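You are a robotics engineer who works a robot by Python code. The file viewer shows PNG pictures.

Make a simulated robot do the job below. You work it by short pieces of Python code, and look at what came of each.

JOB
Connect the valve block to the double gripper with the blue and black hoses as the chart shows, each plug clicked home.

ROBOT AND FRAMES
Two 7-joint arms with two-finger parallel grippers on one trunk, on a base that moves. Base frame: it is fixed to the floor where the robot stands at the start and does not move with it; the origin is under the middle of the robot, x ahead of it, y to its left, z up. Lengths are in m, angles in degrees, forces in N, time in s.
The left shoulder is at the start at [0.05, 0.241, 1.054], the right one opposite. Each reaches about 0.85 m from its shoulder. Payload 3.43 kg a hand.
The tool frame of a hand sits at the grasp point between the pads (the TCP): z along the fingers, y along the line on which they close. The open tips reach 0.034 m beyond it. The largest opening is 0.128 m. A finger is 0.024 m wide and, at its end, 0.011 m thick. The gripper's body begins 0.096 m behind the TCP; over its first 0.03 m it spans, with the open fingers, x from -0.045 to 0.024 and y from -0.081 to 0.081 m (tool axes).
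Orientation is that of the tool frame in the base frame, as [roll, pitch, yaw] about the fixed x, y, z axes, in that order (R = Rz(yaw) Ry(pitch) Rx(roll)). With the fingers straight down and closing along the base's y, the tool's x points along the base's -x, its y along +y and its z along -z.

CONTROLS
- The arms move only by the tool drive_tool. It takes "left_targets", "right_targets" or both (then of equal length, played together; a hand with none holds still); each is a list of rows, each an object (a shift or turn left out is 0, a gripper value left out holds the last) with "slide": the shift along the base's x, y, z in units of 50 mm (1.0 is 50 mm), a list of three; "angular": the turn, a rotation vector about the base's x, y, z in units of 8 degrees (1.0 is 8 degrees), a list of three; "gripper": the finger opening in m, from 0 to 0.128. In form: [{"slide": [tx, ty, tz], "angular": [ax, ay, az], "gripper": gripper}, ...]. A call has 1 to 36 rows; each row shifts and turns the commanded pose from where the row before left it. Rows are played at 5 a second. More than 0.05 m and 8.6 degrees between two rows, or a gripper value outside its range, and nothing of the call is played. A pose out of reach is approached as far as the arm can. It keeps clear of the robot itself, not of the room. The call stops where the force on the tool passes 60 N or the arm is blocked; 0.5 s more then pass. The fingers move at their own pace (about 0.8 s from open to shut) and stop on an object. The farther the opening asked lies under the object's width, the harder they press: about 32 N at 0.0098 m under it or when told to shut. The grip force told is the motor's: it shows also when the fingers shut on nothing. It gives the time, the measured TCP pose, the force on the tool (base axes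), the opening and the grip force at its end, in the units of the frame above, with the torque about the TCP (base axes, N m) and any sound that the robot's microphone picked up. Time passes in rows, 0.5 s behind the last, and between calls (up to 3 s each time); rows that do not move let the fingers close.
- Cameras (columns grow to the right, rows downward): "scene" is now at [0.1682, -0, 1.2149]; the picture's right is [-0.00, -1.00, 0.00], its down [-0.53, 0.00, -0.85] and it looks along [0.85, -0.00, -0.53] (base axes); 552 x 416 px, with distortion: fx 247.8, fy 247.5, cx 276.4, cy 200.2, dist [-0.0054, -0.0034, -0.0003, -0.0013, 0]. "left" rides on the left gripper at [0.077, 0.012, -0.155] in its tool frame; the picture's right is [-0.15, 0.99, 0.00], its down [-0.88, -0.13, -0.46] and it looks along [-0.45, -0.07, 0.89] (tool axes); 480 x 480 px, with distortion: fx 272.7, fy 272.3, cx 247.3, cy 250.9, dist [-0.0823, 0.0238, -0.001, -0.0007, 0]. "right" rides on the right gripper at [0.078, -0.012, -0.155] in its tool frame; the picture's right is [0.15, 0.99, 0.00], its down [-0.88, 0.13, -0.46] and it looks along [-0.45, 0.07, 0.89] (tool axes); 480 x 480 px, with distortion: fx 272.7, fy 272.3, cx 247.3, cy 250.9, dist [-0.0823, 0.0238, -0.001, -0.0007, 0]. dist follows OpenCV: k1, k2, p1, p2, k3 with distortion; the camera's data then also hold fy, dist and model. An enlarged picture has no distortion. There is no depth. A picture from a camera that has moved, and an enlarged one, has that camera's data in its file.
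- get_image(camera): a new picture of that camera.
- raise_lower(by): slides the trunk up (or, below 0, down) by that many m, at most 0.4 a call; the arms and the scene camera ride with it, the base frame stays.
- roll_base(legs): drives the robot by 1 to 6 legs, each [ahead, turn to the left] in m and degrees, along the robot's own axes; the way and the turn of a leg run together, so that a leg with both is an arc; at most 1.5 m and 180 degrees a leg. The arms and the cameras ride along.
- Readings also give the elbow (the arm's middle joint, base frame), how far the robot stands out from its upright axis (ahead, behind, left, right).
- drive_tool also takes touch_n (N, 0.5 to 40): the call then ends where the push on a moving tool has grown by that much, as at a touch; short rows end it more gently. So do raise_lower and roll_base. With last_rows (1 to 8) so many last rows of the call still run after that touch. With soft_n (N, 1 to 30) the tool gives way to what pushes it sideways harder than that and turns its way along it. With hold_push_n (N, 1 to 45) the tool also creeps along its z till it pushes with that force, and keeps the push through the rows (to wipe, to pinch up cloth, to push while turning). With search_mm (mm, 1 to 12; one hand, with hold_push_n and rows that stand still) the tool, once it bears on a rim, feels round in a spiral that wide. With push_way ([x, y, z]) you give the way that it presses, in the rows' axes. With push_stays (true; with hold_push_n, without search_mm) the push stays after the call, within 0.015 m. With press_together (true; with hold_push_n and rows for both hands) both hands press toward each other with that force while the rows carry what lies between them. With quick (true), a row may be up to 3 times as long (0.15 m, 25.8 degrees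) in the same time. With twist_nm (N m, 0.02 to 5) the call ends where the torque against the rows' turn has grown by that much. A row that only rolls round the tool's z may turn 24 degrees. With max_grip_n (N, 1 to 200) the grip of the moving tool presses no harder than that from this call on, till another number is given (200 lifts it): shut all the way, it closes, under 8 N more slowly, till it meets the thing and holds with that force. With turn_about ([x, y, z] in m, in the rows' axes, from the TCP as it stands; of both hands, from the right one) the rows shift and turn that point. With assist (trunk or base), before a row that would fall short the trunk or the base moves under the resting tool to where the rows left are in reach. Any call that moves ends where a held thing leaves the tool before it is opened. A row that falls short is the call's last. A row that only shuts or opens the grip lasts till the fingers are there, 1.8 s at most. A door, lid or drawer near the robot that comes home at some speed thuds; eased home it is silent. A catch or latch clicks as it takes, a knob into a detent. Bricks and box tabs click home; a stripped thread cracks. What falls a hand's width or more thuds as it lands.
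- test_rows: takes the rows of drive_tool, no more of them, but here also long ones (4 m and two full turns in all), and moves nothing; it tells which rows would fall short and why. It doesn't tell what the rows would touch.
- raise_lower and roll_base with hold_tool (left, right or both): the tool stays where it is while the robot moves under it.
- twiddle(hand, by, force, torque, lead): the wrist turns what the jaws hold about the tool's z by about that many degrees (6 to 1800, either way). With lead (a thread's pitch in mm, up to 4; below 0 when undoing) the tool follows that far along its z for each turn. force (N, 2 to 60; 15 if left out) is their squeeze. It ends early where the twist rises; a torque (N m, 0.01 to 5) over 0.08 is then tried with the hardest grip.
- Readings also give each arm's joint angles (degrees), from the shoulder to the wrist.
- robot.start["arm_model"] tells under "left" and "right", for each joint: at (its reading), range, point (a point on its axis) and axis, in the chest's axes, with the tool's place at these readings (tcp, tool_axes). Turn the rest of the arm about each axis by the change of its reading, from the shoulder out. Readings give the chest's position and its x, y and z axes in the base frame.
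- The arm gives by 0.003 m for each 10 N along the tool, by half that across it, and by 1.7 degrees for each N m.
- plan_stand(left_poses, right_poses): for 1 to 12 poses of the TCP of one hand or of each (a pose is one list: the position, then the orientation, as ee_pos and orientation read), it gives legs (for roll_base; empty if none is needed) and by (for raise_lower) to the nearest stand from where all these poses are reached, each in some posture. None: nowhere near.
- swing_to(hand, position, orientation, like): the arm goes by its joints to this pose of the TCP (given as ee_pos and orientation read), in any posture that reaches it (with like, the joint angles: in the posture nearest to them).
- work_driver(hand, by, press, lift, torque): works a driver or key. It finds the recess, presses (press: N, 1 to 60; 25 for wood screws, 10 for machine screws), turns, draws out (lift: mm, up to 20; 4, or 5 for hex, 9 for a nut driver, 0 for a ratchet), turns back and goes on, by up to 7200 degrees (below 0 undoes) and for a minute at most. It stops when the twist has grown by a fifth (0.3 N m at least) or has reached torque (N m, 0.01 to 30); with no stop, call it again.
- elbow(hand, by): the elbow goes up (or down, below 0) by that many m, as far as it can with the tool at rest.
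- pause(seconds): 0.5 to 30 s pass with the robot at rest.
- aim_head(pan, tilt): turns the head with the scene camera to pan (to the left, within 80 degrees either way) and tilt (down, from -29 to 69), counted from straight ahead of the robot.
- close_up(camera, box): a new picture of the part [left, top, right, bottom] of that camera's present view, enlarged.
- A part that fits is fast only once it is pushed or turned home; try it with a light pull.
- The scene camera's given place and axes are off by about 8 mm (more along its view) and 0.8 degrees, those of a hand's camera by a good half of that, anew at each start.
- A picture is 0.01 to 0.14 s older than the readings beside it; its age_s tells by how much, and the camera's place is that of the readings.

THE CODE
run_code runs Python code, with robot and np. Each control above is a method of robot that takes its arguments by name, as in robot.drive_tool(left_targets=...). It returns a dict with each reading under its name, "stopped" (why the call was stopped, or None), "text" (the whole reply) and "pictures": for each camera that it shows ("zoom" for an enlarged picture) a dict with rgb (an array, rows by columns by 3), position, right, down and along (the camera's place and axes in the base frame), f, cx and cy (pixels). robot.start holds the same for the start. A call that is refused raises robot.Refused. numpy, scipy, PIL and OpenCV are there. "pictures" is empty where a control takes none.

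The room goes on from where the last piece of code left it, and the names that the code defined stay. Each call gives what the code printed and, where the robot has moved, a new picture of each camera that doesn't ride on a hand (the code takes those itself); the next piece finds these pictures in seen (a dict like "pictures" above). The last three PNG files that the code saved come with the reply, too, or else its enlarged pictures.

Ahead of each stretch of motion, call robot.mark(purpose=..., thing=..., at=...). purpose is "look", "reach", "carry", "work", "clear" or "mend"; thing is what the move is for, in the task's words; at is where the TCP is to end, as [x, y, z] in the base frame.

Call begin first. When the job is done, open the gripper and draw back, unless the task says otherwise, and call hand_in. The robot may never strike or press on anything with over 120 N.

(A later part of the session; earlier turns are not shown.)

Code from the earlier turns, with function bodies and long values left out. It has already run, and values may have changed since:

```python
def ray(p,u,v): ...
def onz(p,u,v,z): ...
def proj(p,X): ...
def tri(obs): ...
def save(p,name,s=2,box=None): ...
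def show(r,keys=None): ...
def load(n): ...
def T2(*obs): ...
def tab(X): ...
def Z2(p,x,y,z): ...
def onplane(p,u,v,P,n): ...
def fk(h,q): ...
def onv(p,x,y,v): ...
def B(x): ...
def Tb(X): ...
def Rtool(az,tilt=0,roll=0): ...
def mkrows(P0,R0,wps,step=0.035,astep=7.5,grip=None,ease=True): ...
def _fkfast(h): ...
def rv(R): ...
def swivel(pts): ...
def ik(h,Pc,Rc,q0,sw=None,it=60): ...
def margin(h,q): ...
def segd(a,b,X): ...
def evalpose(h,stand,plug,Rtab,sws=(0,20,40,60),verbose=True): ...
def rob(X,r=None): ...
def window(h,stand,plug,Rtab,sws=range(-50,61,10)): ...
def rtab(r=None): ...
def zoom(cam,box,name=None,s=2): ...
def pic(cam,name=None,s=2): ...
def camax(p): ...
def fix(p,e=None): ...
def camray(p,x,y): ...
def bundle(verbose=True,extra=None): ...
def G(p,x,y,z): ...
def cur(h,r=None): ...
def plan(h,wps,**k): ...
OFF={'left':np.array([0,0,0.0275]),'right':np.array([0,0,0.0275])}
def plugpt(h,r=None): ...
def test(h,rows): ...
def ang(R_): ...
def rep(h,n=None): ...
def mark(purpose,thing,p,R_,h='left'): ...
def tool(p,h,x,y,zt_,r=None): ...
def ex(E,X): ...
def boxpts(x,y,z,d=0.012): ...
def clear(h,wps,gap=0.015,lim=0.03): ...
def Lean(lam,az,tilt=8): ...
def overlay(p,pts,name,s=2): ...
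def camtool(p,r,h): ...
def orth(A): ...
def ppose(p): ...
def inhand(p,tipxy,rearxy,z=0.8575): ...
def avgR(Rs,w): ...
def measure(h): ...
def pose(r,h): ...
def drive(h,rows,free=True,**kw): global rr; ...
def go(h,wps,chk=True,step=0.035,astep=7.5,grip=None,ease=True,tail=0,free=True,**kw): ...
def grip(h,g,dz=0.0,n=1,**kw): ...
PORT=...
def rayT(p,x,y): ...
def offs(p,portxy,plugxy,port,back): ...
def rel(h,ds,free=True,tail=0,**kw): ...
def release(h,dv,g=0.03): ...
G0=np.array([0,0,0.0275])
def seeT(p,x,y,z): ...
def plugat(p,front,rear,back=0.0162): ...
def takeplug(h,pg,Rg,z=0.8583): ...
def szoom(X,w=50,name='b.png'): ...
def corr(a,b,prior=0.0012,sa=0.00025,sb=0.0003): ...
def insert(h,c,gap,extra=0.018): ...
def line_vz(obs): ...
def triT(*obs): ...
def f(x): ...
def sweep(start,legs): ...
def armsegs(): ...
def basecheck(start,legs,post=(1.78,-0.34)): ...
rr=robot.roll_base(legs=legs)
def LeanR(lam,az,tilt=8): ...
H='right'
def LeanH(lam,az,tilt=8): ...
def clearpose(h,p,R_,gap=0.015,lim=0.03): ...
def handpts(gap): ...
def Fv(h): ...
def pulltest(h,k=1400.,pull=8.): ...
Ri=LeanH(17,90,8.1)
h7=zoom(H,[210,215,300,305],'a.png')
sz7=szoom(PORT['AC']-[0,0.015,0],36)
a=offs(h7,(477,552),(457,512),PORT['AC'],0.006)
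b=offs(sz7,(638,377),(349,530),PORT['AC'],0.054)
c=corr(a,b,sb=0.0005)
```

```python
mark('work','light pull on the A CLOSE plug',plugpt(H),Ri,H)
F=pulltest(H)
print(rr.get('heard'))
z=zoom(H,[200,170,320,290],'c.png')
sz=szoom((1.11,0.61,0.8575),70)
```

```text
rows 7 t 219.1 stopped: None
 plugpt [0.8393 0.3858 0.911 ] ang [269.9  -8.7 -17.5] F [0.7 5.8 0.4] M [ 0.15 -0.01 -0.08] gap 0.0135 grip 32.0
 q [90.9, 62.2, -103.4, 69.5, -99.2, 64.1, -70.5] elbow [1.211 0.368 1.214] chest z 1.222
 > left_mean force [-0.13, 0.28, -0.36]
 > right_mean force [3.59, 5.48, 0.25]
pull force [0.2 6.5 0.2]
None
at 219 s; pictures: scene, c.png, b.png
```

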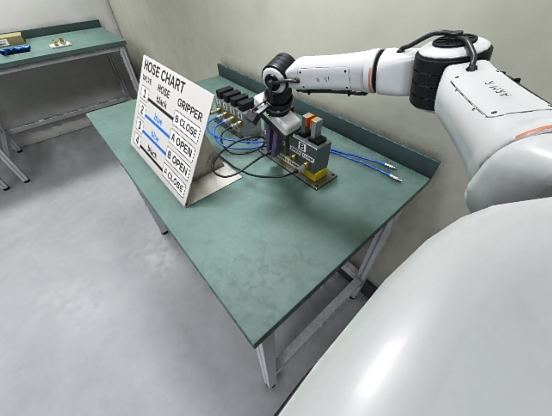

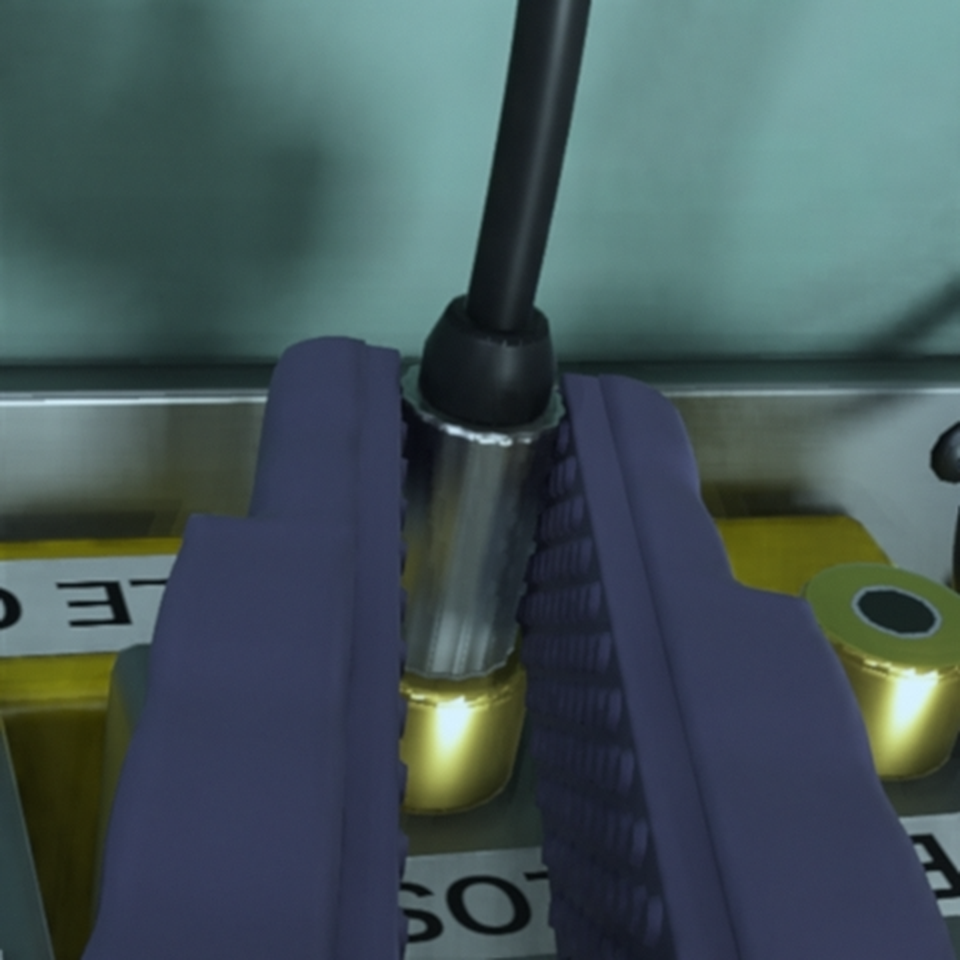

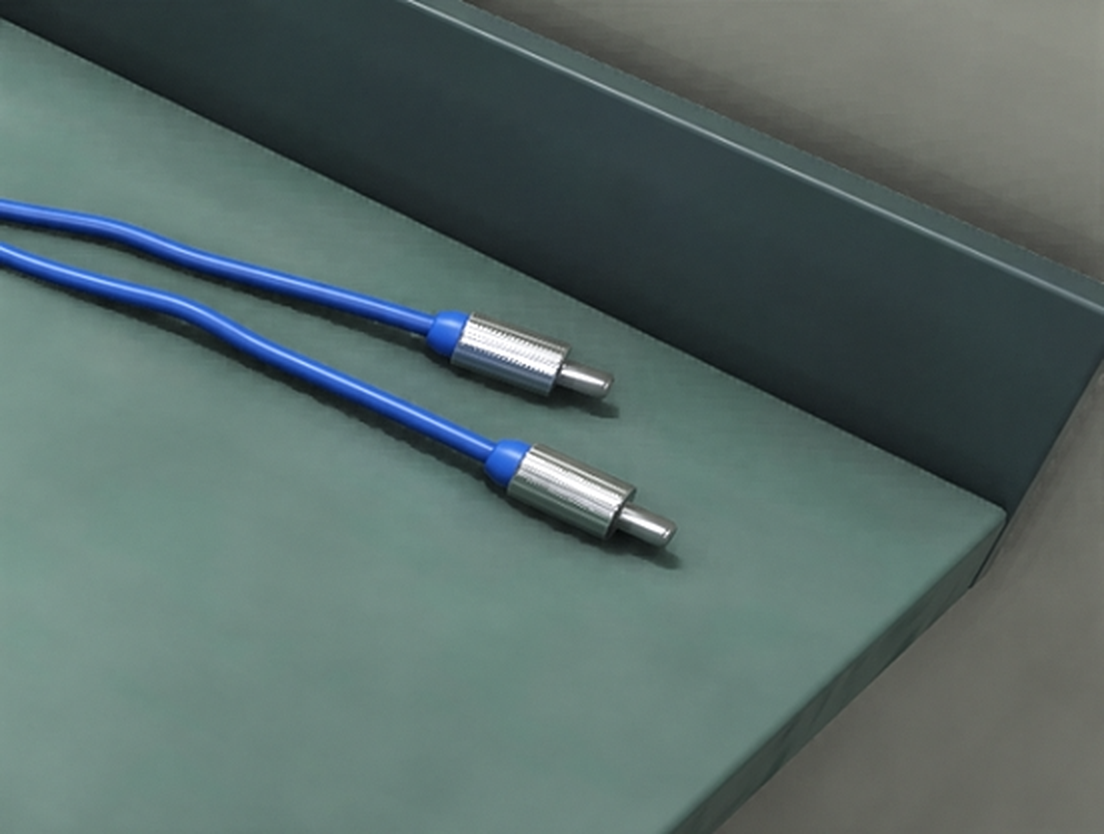

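```python
fr=G(sz,622,512,0.8575);re=G(sz,519,470,0.8575);print(fr,re)
d=(fr-re)/np.linalg.norm(fr-re);print(np.degrees(np.arctan2(d[1],d[0])),fr-0.0168*d)
fr2=G(sz,561,369,0.8575);re2=G(sz,460,338,0.8575)
d=(fr2-re2)/np.linalg.norm(fr2-re2);print(np.degrees(np.arctan2(d[1],d[0])),fr2-0.0168*d)
OFF[H]=G0.copy();p0=plugpt(H);print(p0)
Rg=LeanH(0,6.3);pg=np.array([1.134,0.590,0.8583])
w0=p0-0.035*Ri[:,2]+np.array([0,-0.003,0])
wps=[(w0,Ri),(np.array([0.90,0.325,0.985]),LeanH(15,85)),(np.array([1.03,0.34,0.99]),LeanH(8,60)),(np.array([1.12,0.46,0.97]),LeanH(2,25)),(np.array([1.134,0.57,0.925]),Rg),(pg+[0,0,0.035],Rg)]
clear(H,wps,gap=0.03)
print(test(H,plan(H,wps)))
print(len(plan(H,wps)))
```

```text
[1.1414 0.5913 0.8575] [1.1154 0.5869 0.8575]
9.545021443473273 [1.1248 0.5885 0.8575]
17.270971005030134 [1.0843 0.6275 0.8575]
[0.8397 0.3578 0.9122]
clear {('finger', 'grip'): (0.018, 0.02), ('finger', 'jaws'): (0.026, 0.02), ('finger', 'boss4'): (0.016, 0.02), ('finger', 'boss5'): (0.006, 0.02), ('finger', 'boss6'): (0.024, 0.02), ('finger', 'jawbase'): (0.024, 0.02), ('body', 'jaws'): (0.013, 0.02)}
every row is in reach
17
at 219 s; pictures: scene
```

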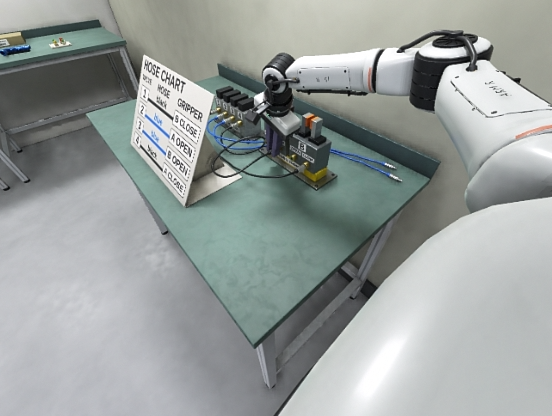

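```python
mark('clear','black hose plug in A CLOSE',w0,Ri,H)
release(H,0.0046,g=0.03)
p0=plugpt(H);w0=p0-0.035*Ri[:,2]+np.array([0,-0.003,0])
go(H,[(w0,Ri)],step=0.018,ease=False)
pa=pic(H,'r0.png',2)
Rg=LeanH(0,8);pg=np.array([1.127,0.589,0.8583])
wps=[(np.array([0.90,0.325,0.985]),LeanH(15,85)),(np.array([1.03,0.34,0.99]),LeanH(8,60)),(np.array([1.115,0.46,0.97]),LeanH(2,25)),(np.array([1.127,0.57,0.925]),Rg),(pg+[0,0,0.035],Rg)]
mark('reach','blue hose plug (valve 3)',wps[-1][0],Rg,H)
go(H,wps,tail=1)
hz=zoom(H,[200,170,320,290],'c.png');pb=pic(H,'r.png',2)
```

```text
rows 3 t 220.5 stopped: None
 plugpt [0.8403 0.3576 0.9129] ang [269.8  -8.  -17. ] F [-0.1  0.8 -0.4] M [-0.   -0.04  0.01] gap 0.0304 grip 0.0
 q [90.9, 62.1, -103.0, 68.7, -98.0, 64.4, -71.8] elbow [1.209 0.367 1.222] chest z 1.2227
 > left_mean force [0.13, -0.15, 0.16]
 > right_mean force [0.99, 0.24, -0.18]
 dev from rows (mm) [0.  0.6 0.7] [0.31 0.25 0.32]
rows 2 t 221.3 stopped: None
 plugpt [0.8503 0.35   0.9464] ang [270.2  -8.2 -17.1] F [0.3 0.2 0. ] M [-0.02  0.02  0.02] gap 0.0304 grip 0.1
 q [94.7, 64.7, -101.9, 74.3, -99.6, 69.1, -70.1] elbow [1.22  0.373 1.231] chest z 1.2226
 dev from rows (mm) [-0.7  1.2 -0.6] [ 0.21 -0.03 -0.07]
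rows 17 t 225.0 stopped: None
 plugpt [1.1267 0.5896 0.893 ] ang [188.   -8.   -0.1] F [-0.5 -0.1  0.8] M [ 0.06 -0.01 -0.01] gap 0.0304 grip 0.0
 q [87.8, 88.6, -103.0, 54.4, -86.0, 84.1, -35.7] elbow [1.338 0.427 1.217] chest z 1.2223
at 225 s; pictures: scene, r0.png, c.png, r.png
```

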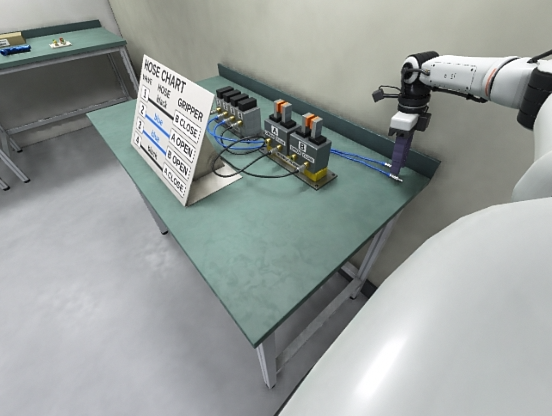

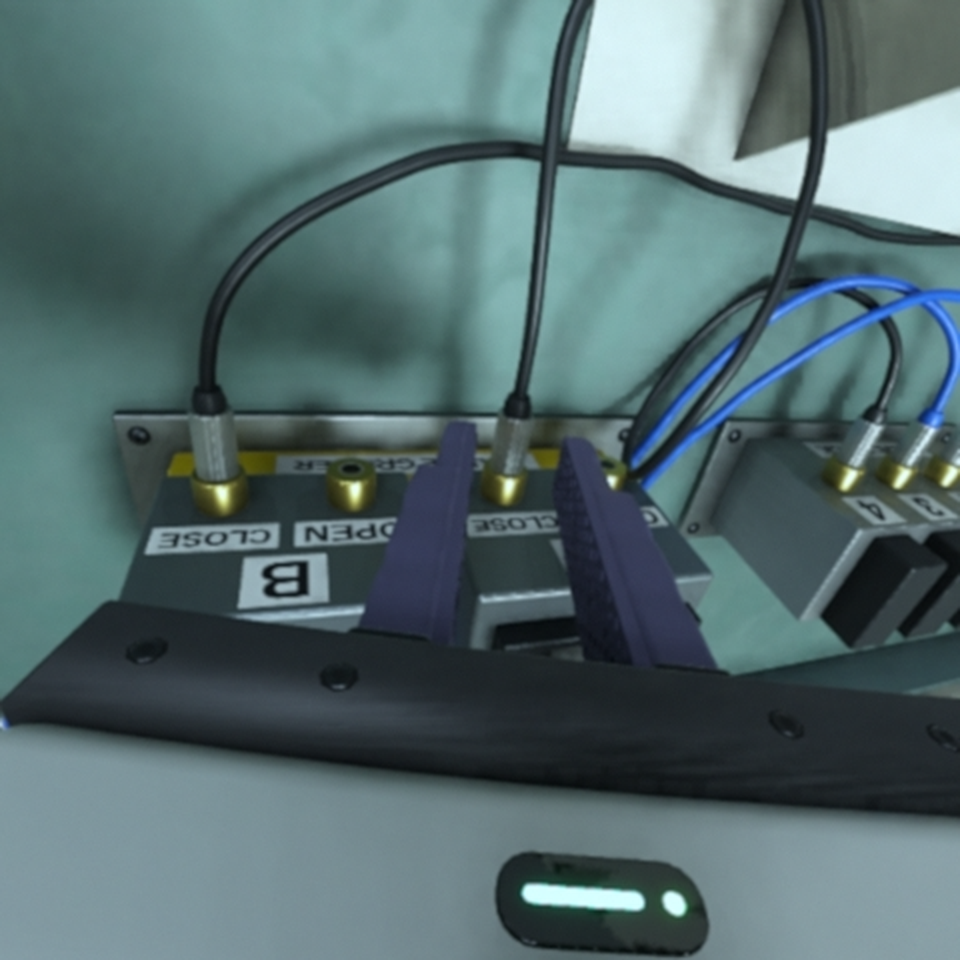

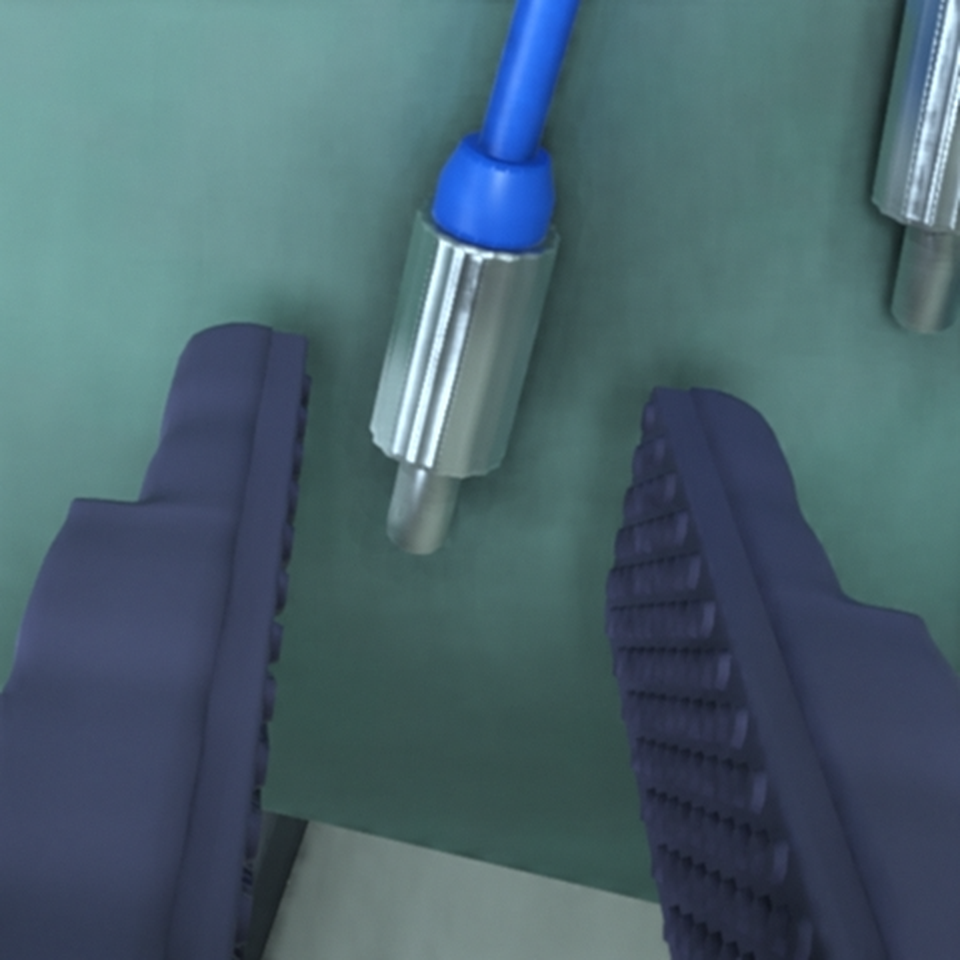

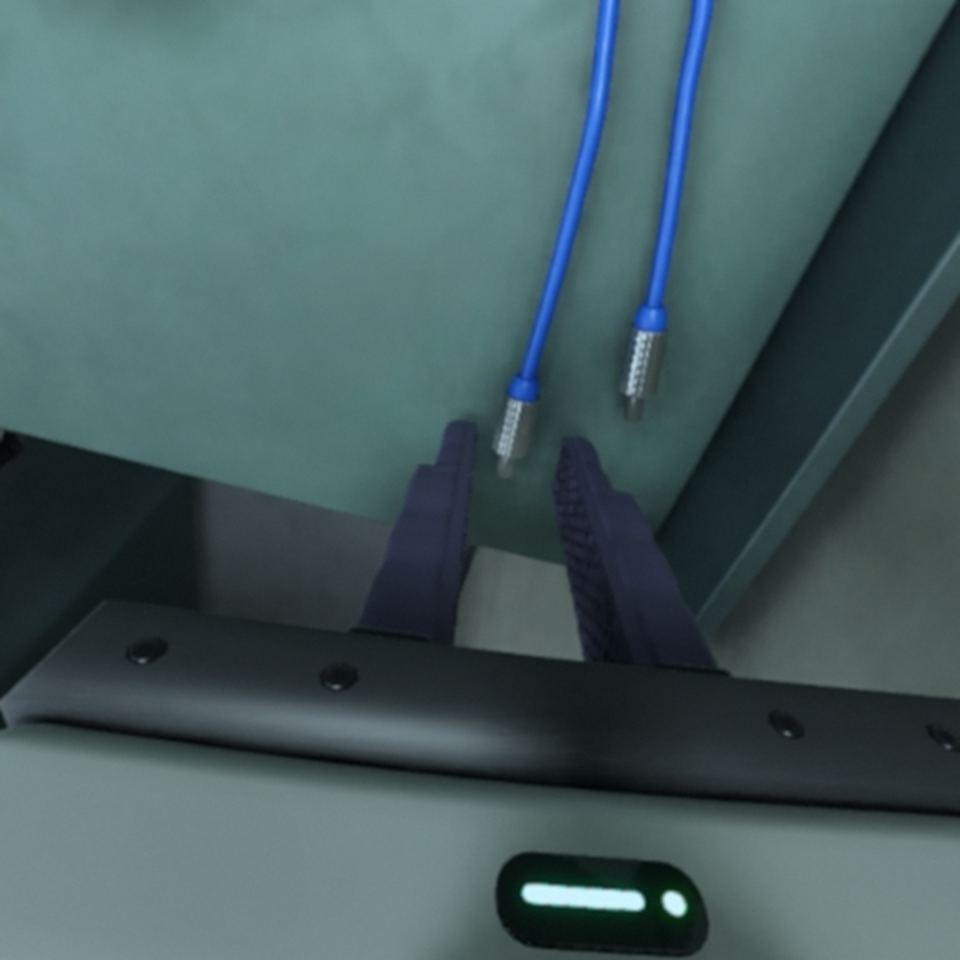

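```python
pg,az=plugat(hz,(437,445),(489,224),back=0.0168);print(pg,az)
pf,azf=plugat(pb,(638,392),(651,326),back=0.0168);print(pf,azf)
z1=szoom((0.74,0.33,0.89),90,'b.png')
z2=szoom((0.98,0.56,0.87),90,'c.png')
```

```text
front [1.1403 0.5904 0.8575] len 0.0264 az 5.384754425014085
[1.1235 0.5889 0.8575] 5.384754425014085
front [1.0989 0.6318 0.8575] len 0.0269 az 13.552226473486904
[1.0826 0.6279 0.8575] 13.552226473486904
at 225 s; pictures: b.png, c.png
```

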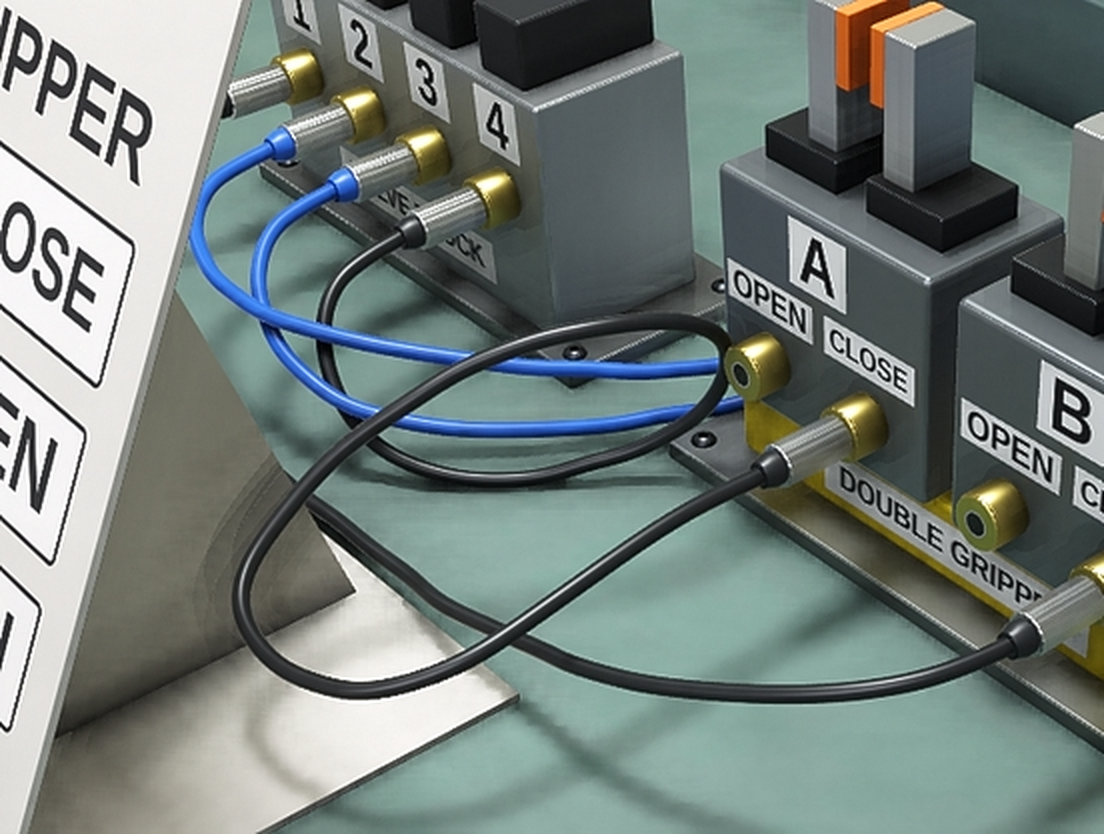

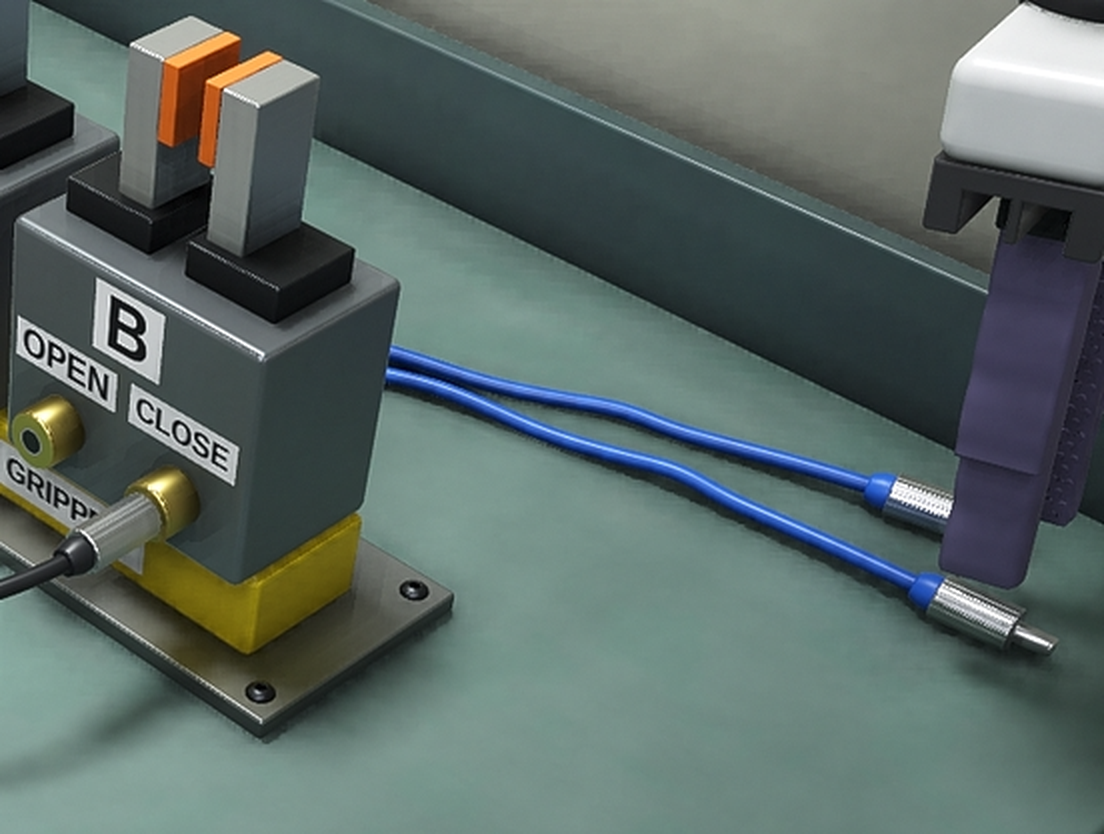

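```python
def dens(pts,n=20):
    pts=np.array(pts,float);return np.concatenate([np.linspace(pts[i],pts[i+1],n,endpoint=False) for i in range(len(pts)-1)]+[pts[-1:]])
def tri(pA,ptsA,pB,ptsB):
    RB=[rayT(pB,*q) for q in dens(ptsB)]
    for q in ptsA:
        o,d=rayT(pA,*q);best=[]
        for o2,d2 in RB:
            t=np.linalg.lstsq(np.stack([d,-d2],1),o2-o,rcond=None)[0];X=o+t[0]*d;best.append((np.linalg.norm(X-o2-t[1]*d2),X))
        e,X=min(best,key=lambda x:x[0]);print(q,X.round(3),round(e,4))
print('black upper');tri(pa,[(640,480),(670,445),(700,405),(740,345),(775,290),(800,220),(818,130),(820,60),(810,0)],z1,[(725,350),(700,322),(640,315),(560,328),(480,355),(400,408),(330,468),(270,530),(243,590),(255,650)])
print('black lower');tri(pa,[(632,450),(650,405),(690,350),(740,305),(790,284)],z1,[(722,380),(690,420),(620,455),(540,477),(460,478),(390,455),(345,410)])
print('blue3');tri(pa,[(635,462),(670,420),(720,365),(780,312),(850,283)],z1,[(740,405),(660,412),(560,425),(460,430),(380,413),(310,380),(275,330)])
print('blue2');tri(pa,[(645,487),(700,435),(770,385),(850,330),(920,300)],z1,[(715,367),(620,369),(520,364),(400,345),(300,325),(240,298),(205,250)])
```

```text
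black upper
(640, 480) [0.767 0.383 0.908] 0.0001
(670, 445) [0.786 0.343 0.944] 0.0
(700, 405) [0.784 0.322 0.949] 0.0001
(740, 345) [0.777 0.298 0.95 ] 0.0005
(775, 290) [0.757 0.281 0.935] 0.0002
(800, 220) [0.737 0.258 0.912] 0.0
(818, 130) [0.715 0.225 0.879] 0.0016
(820, 60) [0.751 0.208 0.907] 0.0021
(810, 0) [0.785 0.202 0.934] 0.0
black lower
(632, 450) [0.756 0.383 0.879] 0.0001
(650, 405) [0.743 0.364 0.863] 0.0001
(690, 350) [0.72  0.335 0.851] 0.0003
(740, 305) [0.701 0.306 0.855] 0.0001
(790, 284) [0.684 0.29  0.866] 0.0003
blue3
(635, 462) [0.736 0.404 0.858] 0.0002
(670, 420) [0.727 0.372 0.864] 0.0008
(720, 365) [0.708 0.337 0.865] 0.0002
(780, 312) [0.691 0.303 0.875] 0.0003
(850, 283) [0.665 0.282 0.886] 0.0002
blue2
(645, 487) [0.734 0.413 0.873] 0.0055
(700, 435) [0.712 0.375 0.876] 0.0007
(770, 385) [0.683 0.341 0.881] 0.0001
(850, 330) [0.663 0.303 0.896] 0.0006
(920, 300) [0.634 0.282 0.902] 0.0003
at 225 s; pictures: none, as the robot has not moved
```

```python
Rg=LeanH(0,az)
mark('reach','blue hose plug (valve 3)',[pg[0],pg[1],0.8583],Rg,H)
takeplug(H,pg,Rg)
grip(H,0.0,dz=0.0004,n=4,free=False)
hz=zoom(H,[200,170,320,290],'c.png')
```

```text
dev from rows (mm) [-1.6  0.3 -0.5] [ 0.08 -0.2  -0.11]
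rows 3 t 225.7 stopped: None
 plugpt [1.1229 0.589  0.8631] ang [185.3  -8.1  -0. ] F [ 1.4 -0.4  0.2] M [ 0.02 -0.03  0.06] gap 0.0304 grip 0.1
 q [82.8, 85.4, -105.7, 50.4, -80.4, 78.9, -34.6] elbow [1.323 0.419 1.21 ] chest z 1.2223
rows 5 t 227.4 stopped: stopped in row 5 (right hand): the force on the tool changed by as much as was asked; the commanded pose now lies on the row's line, as far along as the tool got
 plugpt [1.1246 0.5869 0.8584] ang [185.6  -7.8   0.1] F [-0.4 -0.3 -0.3] M [ 0.01 -0.02  0.02] gap 0.0304 grip 0.0
 q [82.1, 86.0, -105.8, 51.4, -79.8, 77.8, -34.7] elbow [1.323 0.423 1.21 ] chest z 1.2223
rows 5 t 229.0 stopped: None
 plugpt [1.1243 0.5889 0.8581] ang [185.6  -7.8   0.1] F [ 0.8 -0.2  0.3] M [ 0.03 -0.01 -0.03] gap 0.0135 grip 32.0
 q [82.0, 85.8, -105.8, 50.9, -79.6, 77.8, -35.0] elbow [1.323 0.421 1.209] chest z 1.2223
 > left_mean force [0.0, -0.33, -0.06]
 > right_mean force [-0.29, 0.16, 0.25]
at 229 s; pictures: scene, c.png
```

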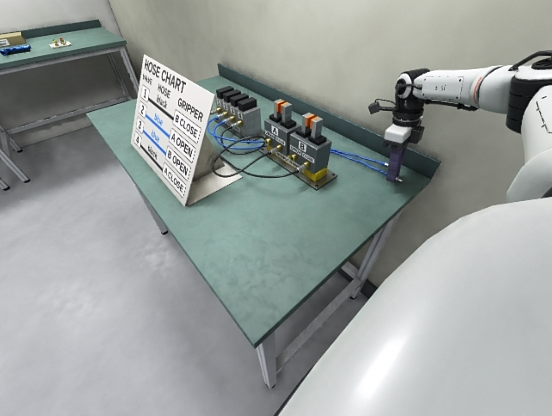

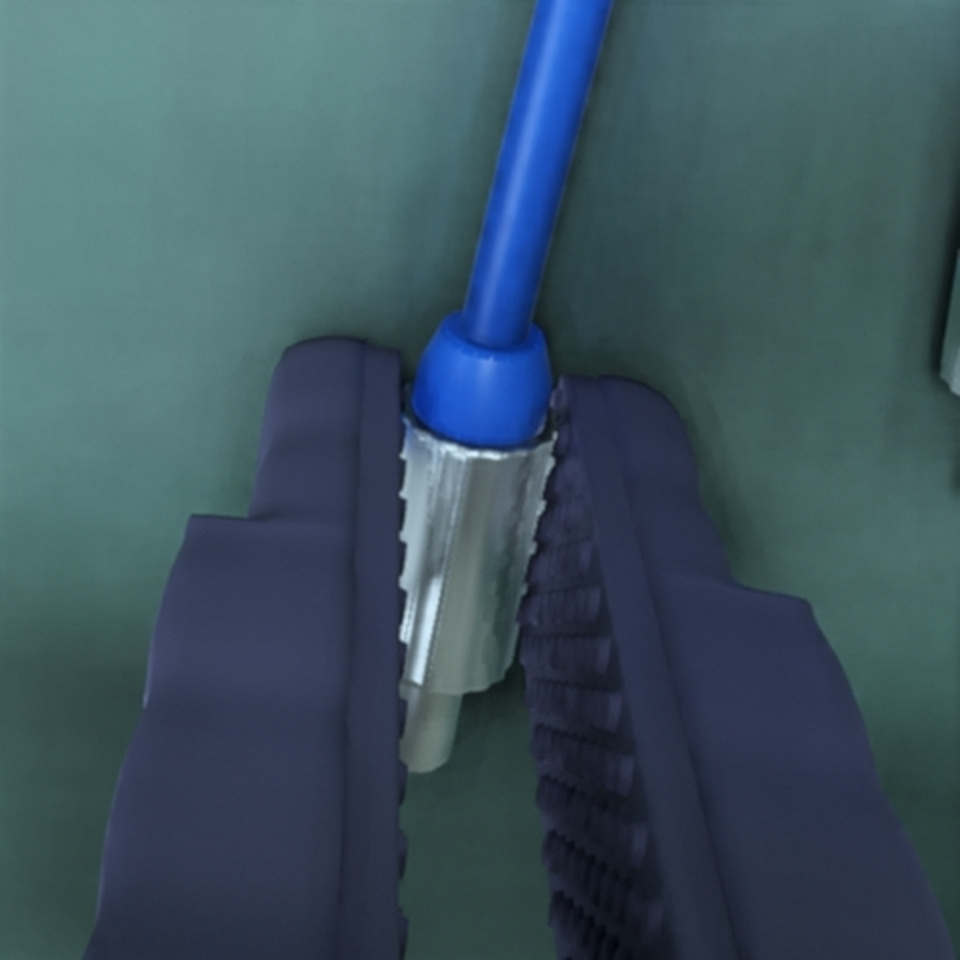

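```python
tip,ax,L=inhand(hz,(419,755),(480,420));print(tip,ax,L,np.degrees(np.arctan2(ax[2],-ax[0])))
A_=np.array
p0=plugpt(H)
for top,lam in [(1.235,30),(1.27,35),(1.30,40)]:
  for umin in [0.835,0.80]:
    wps=[(p0+[-0.006,-0.002,0.03],Rg),(A_([1.05,0.53,1.06]),LeanH(10,3)),(A_([0.88,0.48,top-0.035]),LeanH(lam,8)),(A_([umin,0.36,top]),LeanH(lam,14)),(A_([umin+0.02,0.28,top]),LeanH(lam,14))]
    rows=plan(H,wps);print(top,lam,umin,len(rows),test(H,rows)[:160])
clear(H,wps)
```

```text
[-0.0291 -0.      0.0321] [-0.9907  0.0097  0.1361] 0.03827191348088564 7.820121777793921
1.235 30 0.835 20 every row is in reach
1.235 30 0.8 21 every row is in reach
1.27 35 0.835 21 every row is in reach
1.27 35 0.8 21 every row is in reach
1.3 40 0.835 21 every row is in reach
1.3 40 0.8 22 every row is in reach
clear {}
at 229 s; pictures: scene
```

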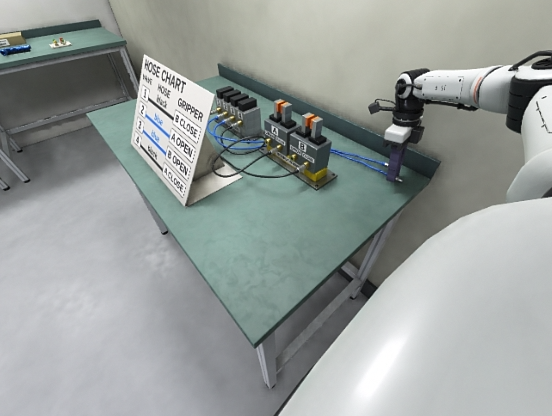

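```python
TIPB=np.array([-0.0284,0,0.0318]);TILT=7.8
wps=[(p0+[-0.006,-0.002,0.03],Rg),(A_([1.05,0.53,1.06]),LeanH(10,3)),(A_([0.89,0.48,1.25]),LeanH(35,8)),(A_([0.81,0.37,1.30]),LeanH(38,14)),(A_([0.82,0.30,1.30]),LeanH(38,14))]
mark('carry','blue hose plug (valve 3) to B OPEN',wps[-1][0],wps[-1][1],H)
go(H,wps)
p=pic('scene','s.png',2);z1=szoom((0.72,0.33,1.02),150,'b.png');pb=pic(H,'r.png',2)
```

```text
dev from rows (mm) [-1.  -1.6  0.6] [-0.02  0.21  0.03]
rows 21 t 233.8 stopped: None
 plugpt [0.8195 0.2993 1.3003] ang [191.1  29.3  -8.6] F [0.1 1.  0.6] M [ 0.04  0.01 -0.02] gap 0.0134 grip 31.8
 q [119.8, 46.9, -76.5, 50.6, -104.0, 100.3, -6.2] elbow [1.183 0.311 1.335] chest z 1.2189
at 234 s; pictures: scene, s.png, b.png, r.png
```

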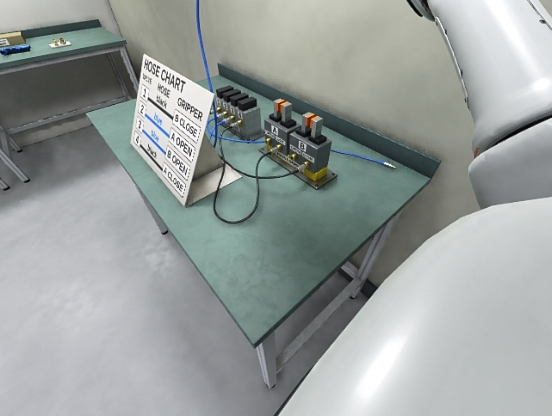

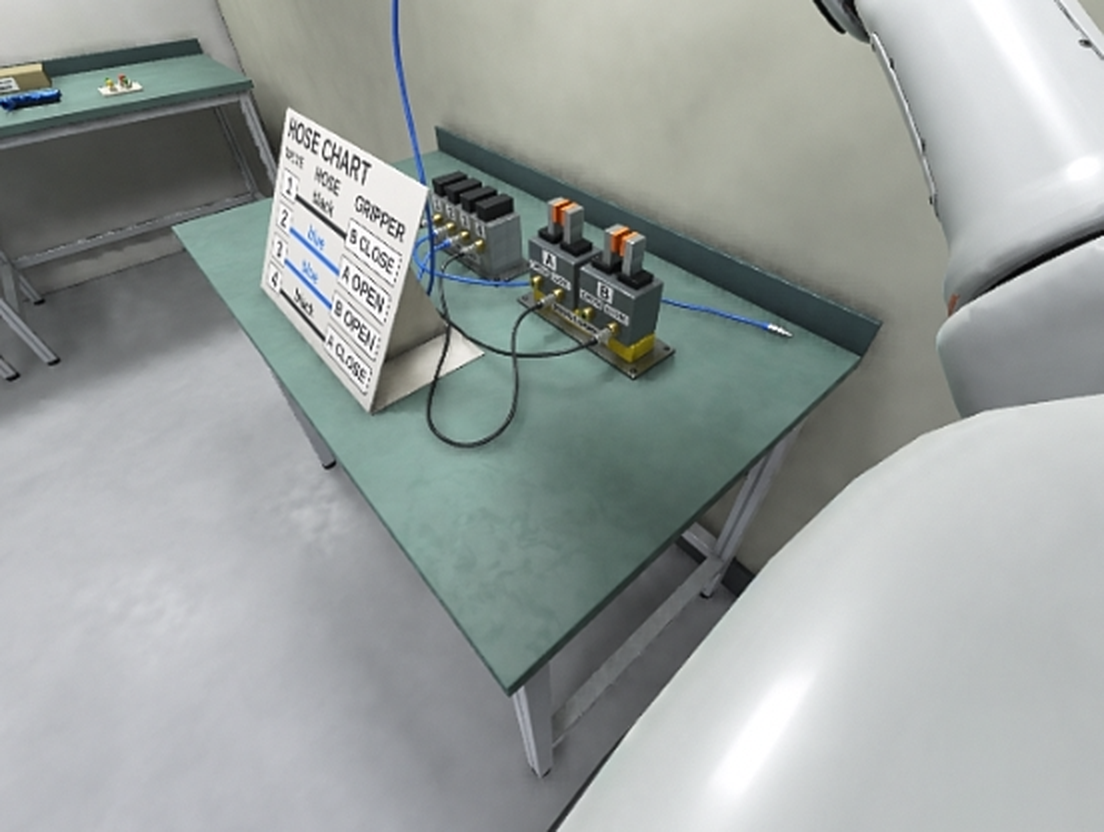

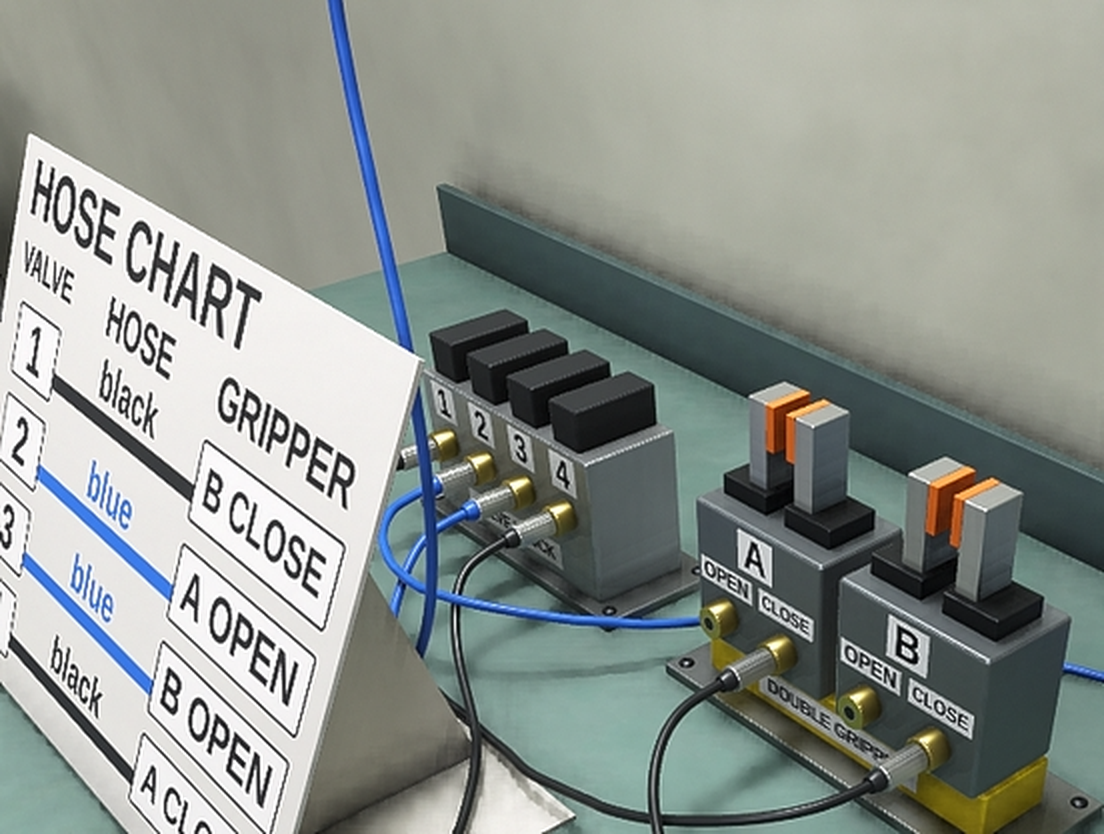

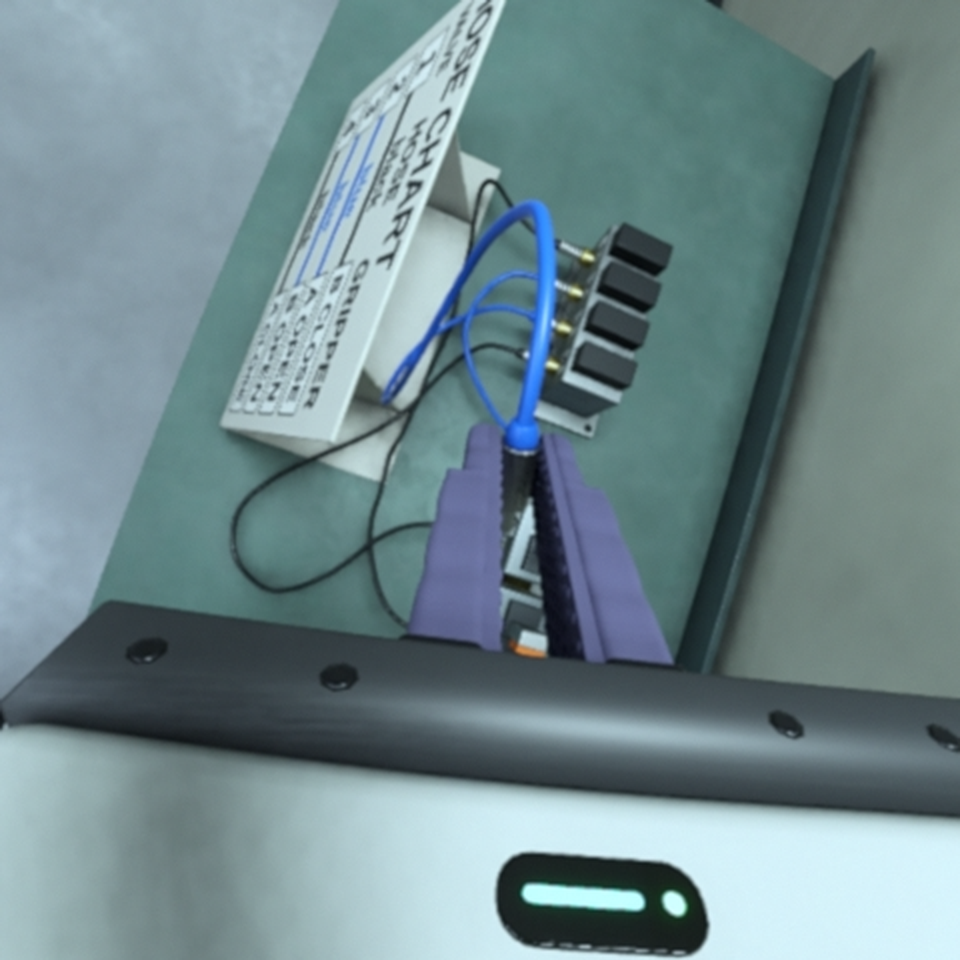

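```python
Ri=LeanH(0,90,TILT)
dtip=Ri@(TIPB-G0)
pre=PORT['BO']+A_([-0.0012,0,-0.0001])
wps=[(A_([0.96,0.29,1.22]),LeanH(28,12)),(A_([1.08,0.25,1.05]),LeanH(10,12)),(A_([1.05,0.22,0.98]),LeanH(2,45)),(A_([0.96,0.275,0.96]),LeanH(0,80)),(pre-dtip+[0,-0.022,0.015],Ri),(pre-dtip+[0,-0.007,0],Ri)]
clear(H,wps,gap=0.0135)
mark('carry','blue hose plug (valve 3) to B OPEN',wps[-1][0],Ri,H)
ok=go(H,wps,tail=1)
OFF[H]=TIPB.copy();print(plugpt(H))
h7=zoom(H,[210,215,300,305],'a.png'); sz7=szoom(PORT['BO']-[0,0.015,0],36)
p2=pic(H,'r.png',2)
```

```text
clear {('finger', 'boss6'): (0.022, 1.0), ('body', 'jaws'): (0.028, 1.0)}
 dev from rows (mm) [ 0.2 -2.9 -1.1] [0.03 0.32 0.03]
rows 25 t 239.1 stopped: None
 plugpt [0.9055 0.3361 0.9102] ang [270.   -7.8  -0.3] F [-0.   0.6 -0.4] M [ 0.01 -0.03  0.  ] gap 0.0135 grip 32.2
 q [84.5, 59.9, -91.1, 68.2, -98.1, 85.3, -74.3] elbow [1.201 0.358 1.21 ] chest z 1.2212
[0.9055 0.3648 0.9098]
at 239 s; pictures: scene, a.png, b.png, r.png
```

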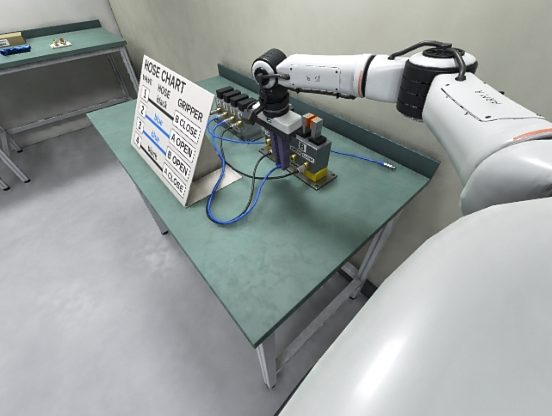

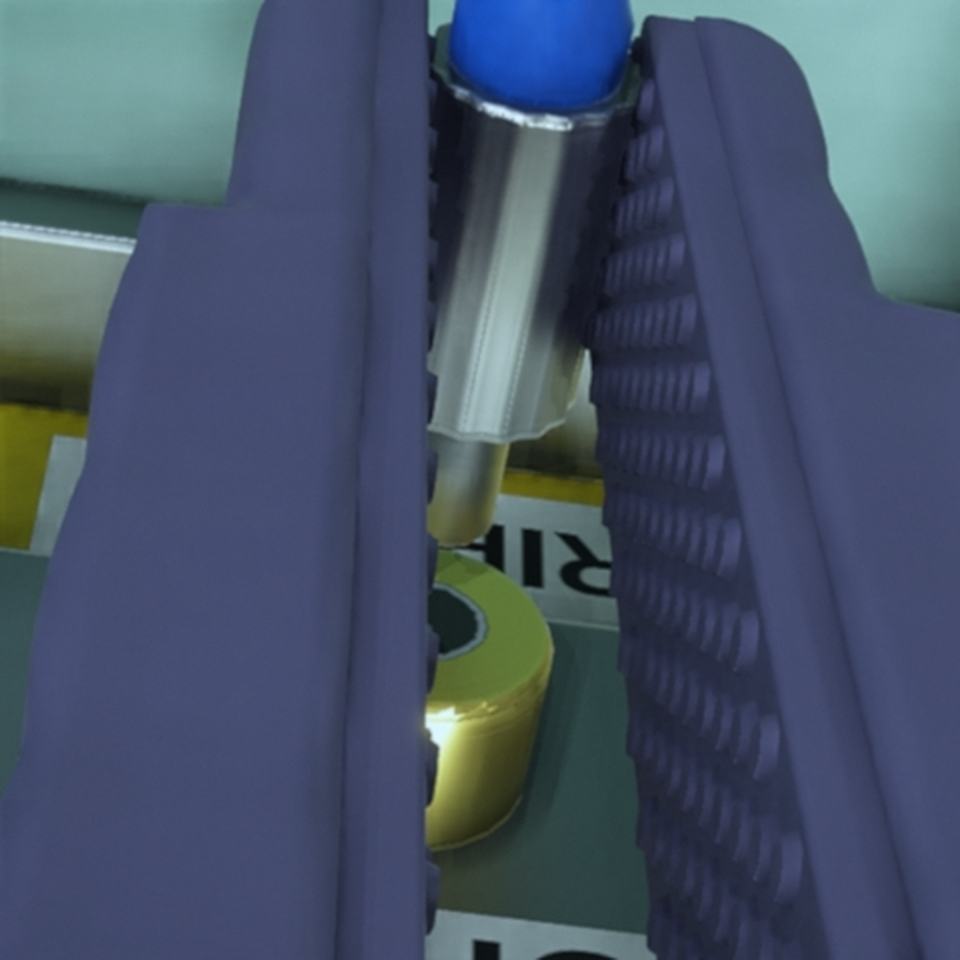

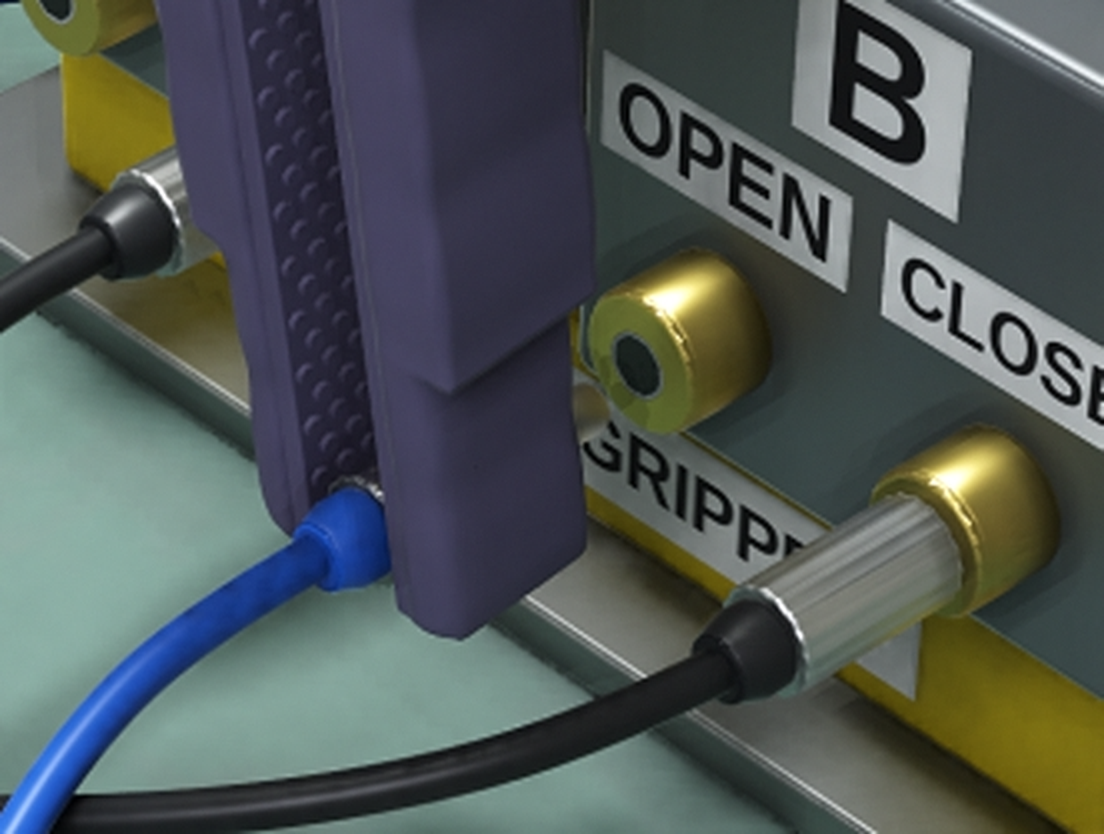

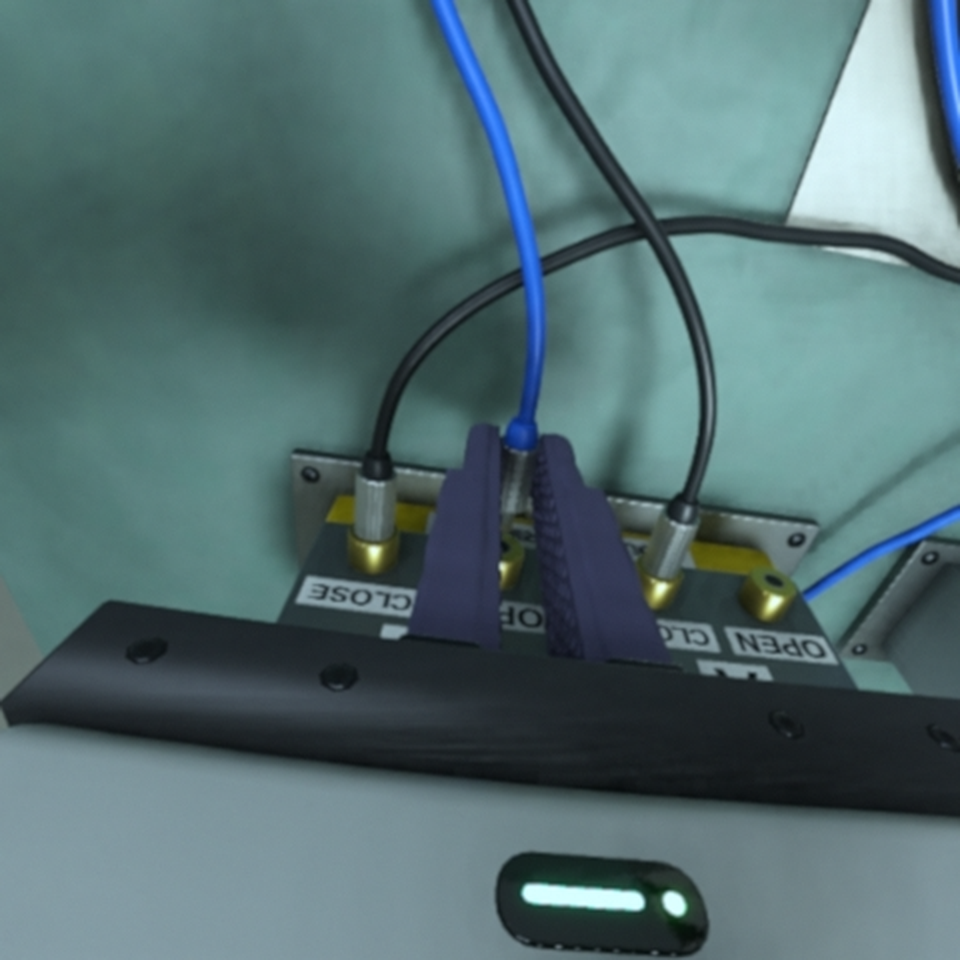

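```python
a=offs(h7,(431,620),(452,528),PORT['BO'],0.009)
b=offs(sz7,(637,367),(309,555),PORT['BO'],0.057)
b2=offs(sz7,(637,367),(594,403),PORT['BO'],0.009)
c=corr(a,b,sb=0.0005);c2=corr(a,b2,sb=0.0005)
```

```text
(array([ 0.9947, -0.103 ]), -0.00023303901784318455, np.float64(-0.008915167922863787)) (array([ 0.718 , -0.6961]), 0.0007067363183660179, np.float64(-0.05594999869993911)) offset du,dz [-0.0003 -0.0009]
(array([ 0.9947, -0.103 ]), -0.00023303901784318455, np.float64(-0.008915167922863787)) (array([ 0.718 , -0.6961]), 0.0013397029488014642, np.float64(-0.00837923208591318)) offset du,dz [-0.0003 -0.0016]
at 239 s; pictures: none, as the robot has not moved
```

```python
mark('work','press blue plug home in B OPEN',plugpt(H)+np.array([0.0003,0.0217,0.0011]),Ri,H)
insert(H,(0.0003,0.0011),0.009,extra=0.012)
print(rr.get('heard'))
z=zoom(H,[200,170,320,290],'c.png');sz=szoom(PORT['BO']-[0,0.015,0],36)
```

```text
rows 12 t 242.3 stopped: stopped in row 12 (right hand): the force on the tool changed by as much as was asked; the commanded pose now lies on the row's line, as far along as the tool got
 plugpt [0.9066 0.3857 0.9121] ang [270.2  -6.8   0.5] F [ 3.2 -4.5  0.1] M [-0.14 -0.06 -0.08] gap 0.0136 grip 32.1
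 q [84.3, 60.1, -90.3, 63.7, -96.9, 85.8, -79.4] elbow [1.2   0.359 1.204] chest z 1.2212
 > heard snap
snap
at 242 s; pictures: scene, c.png, b.png
```

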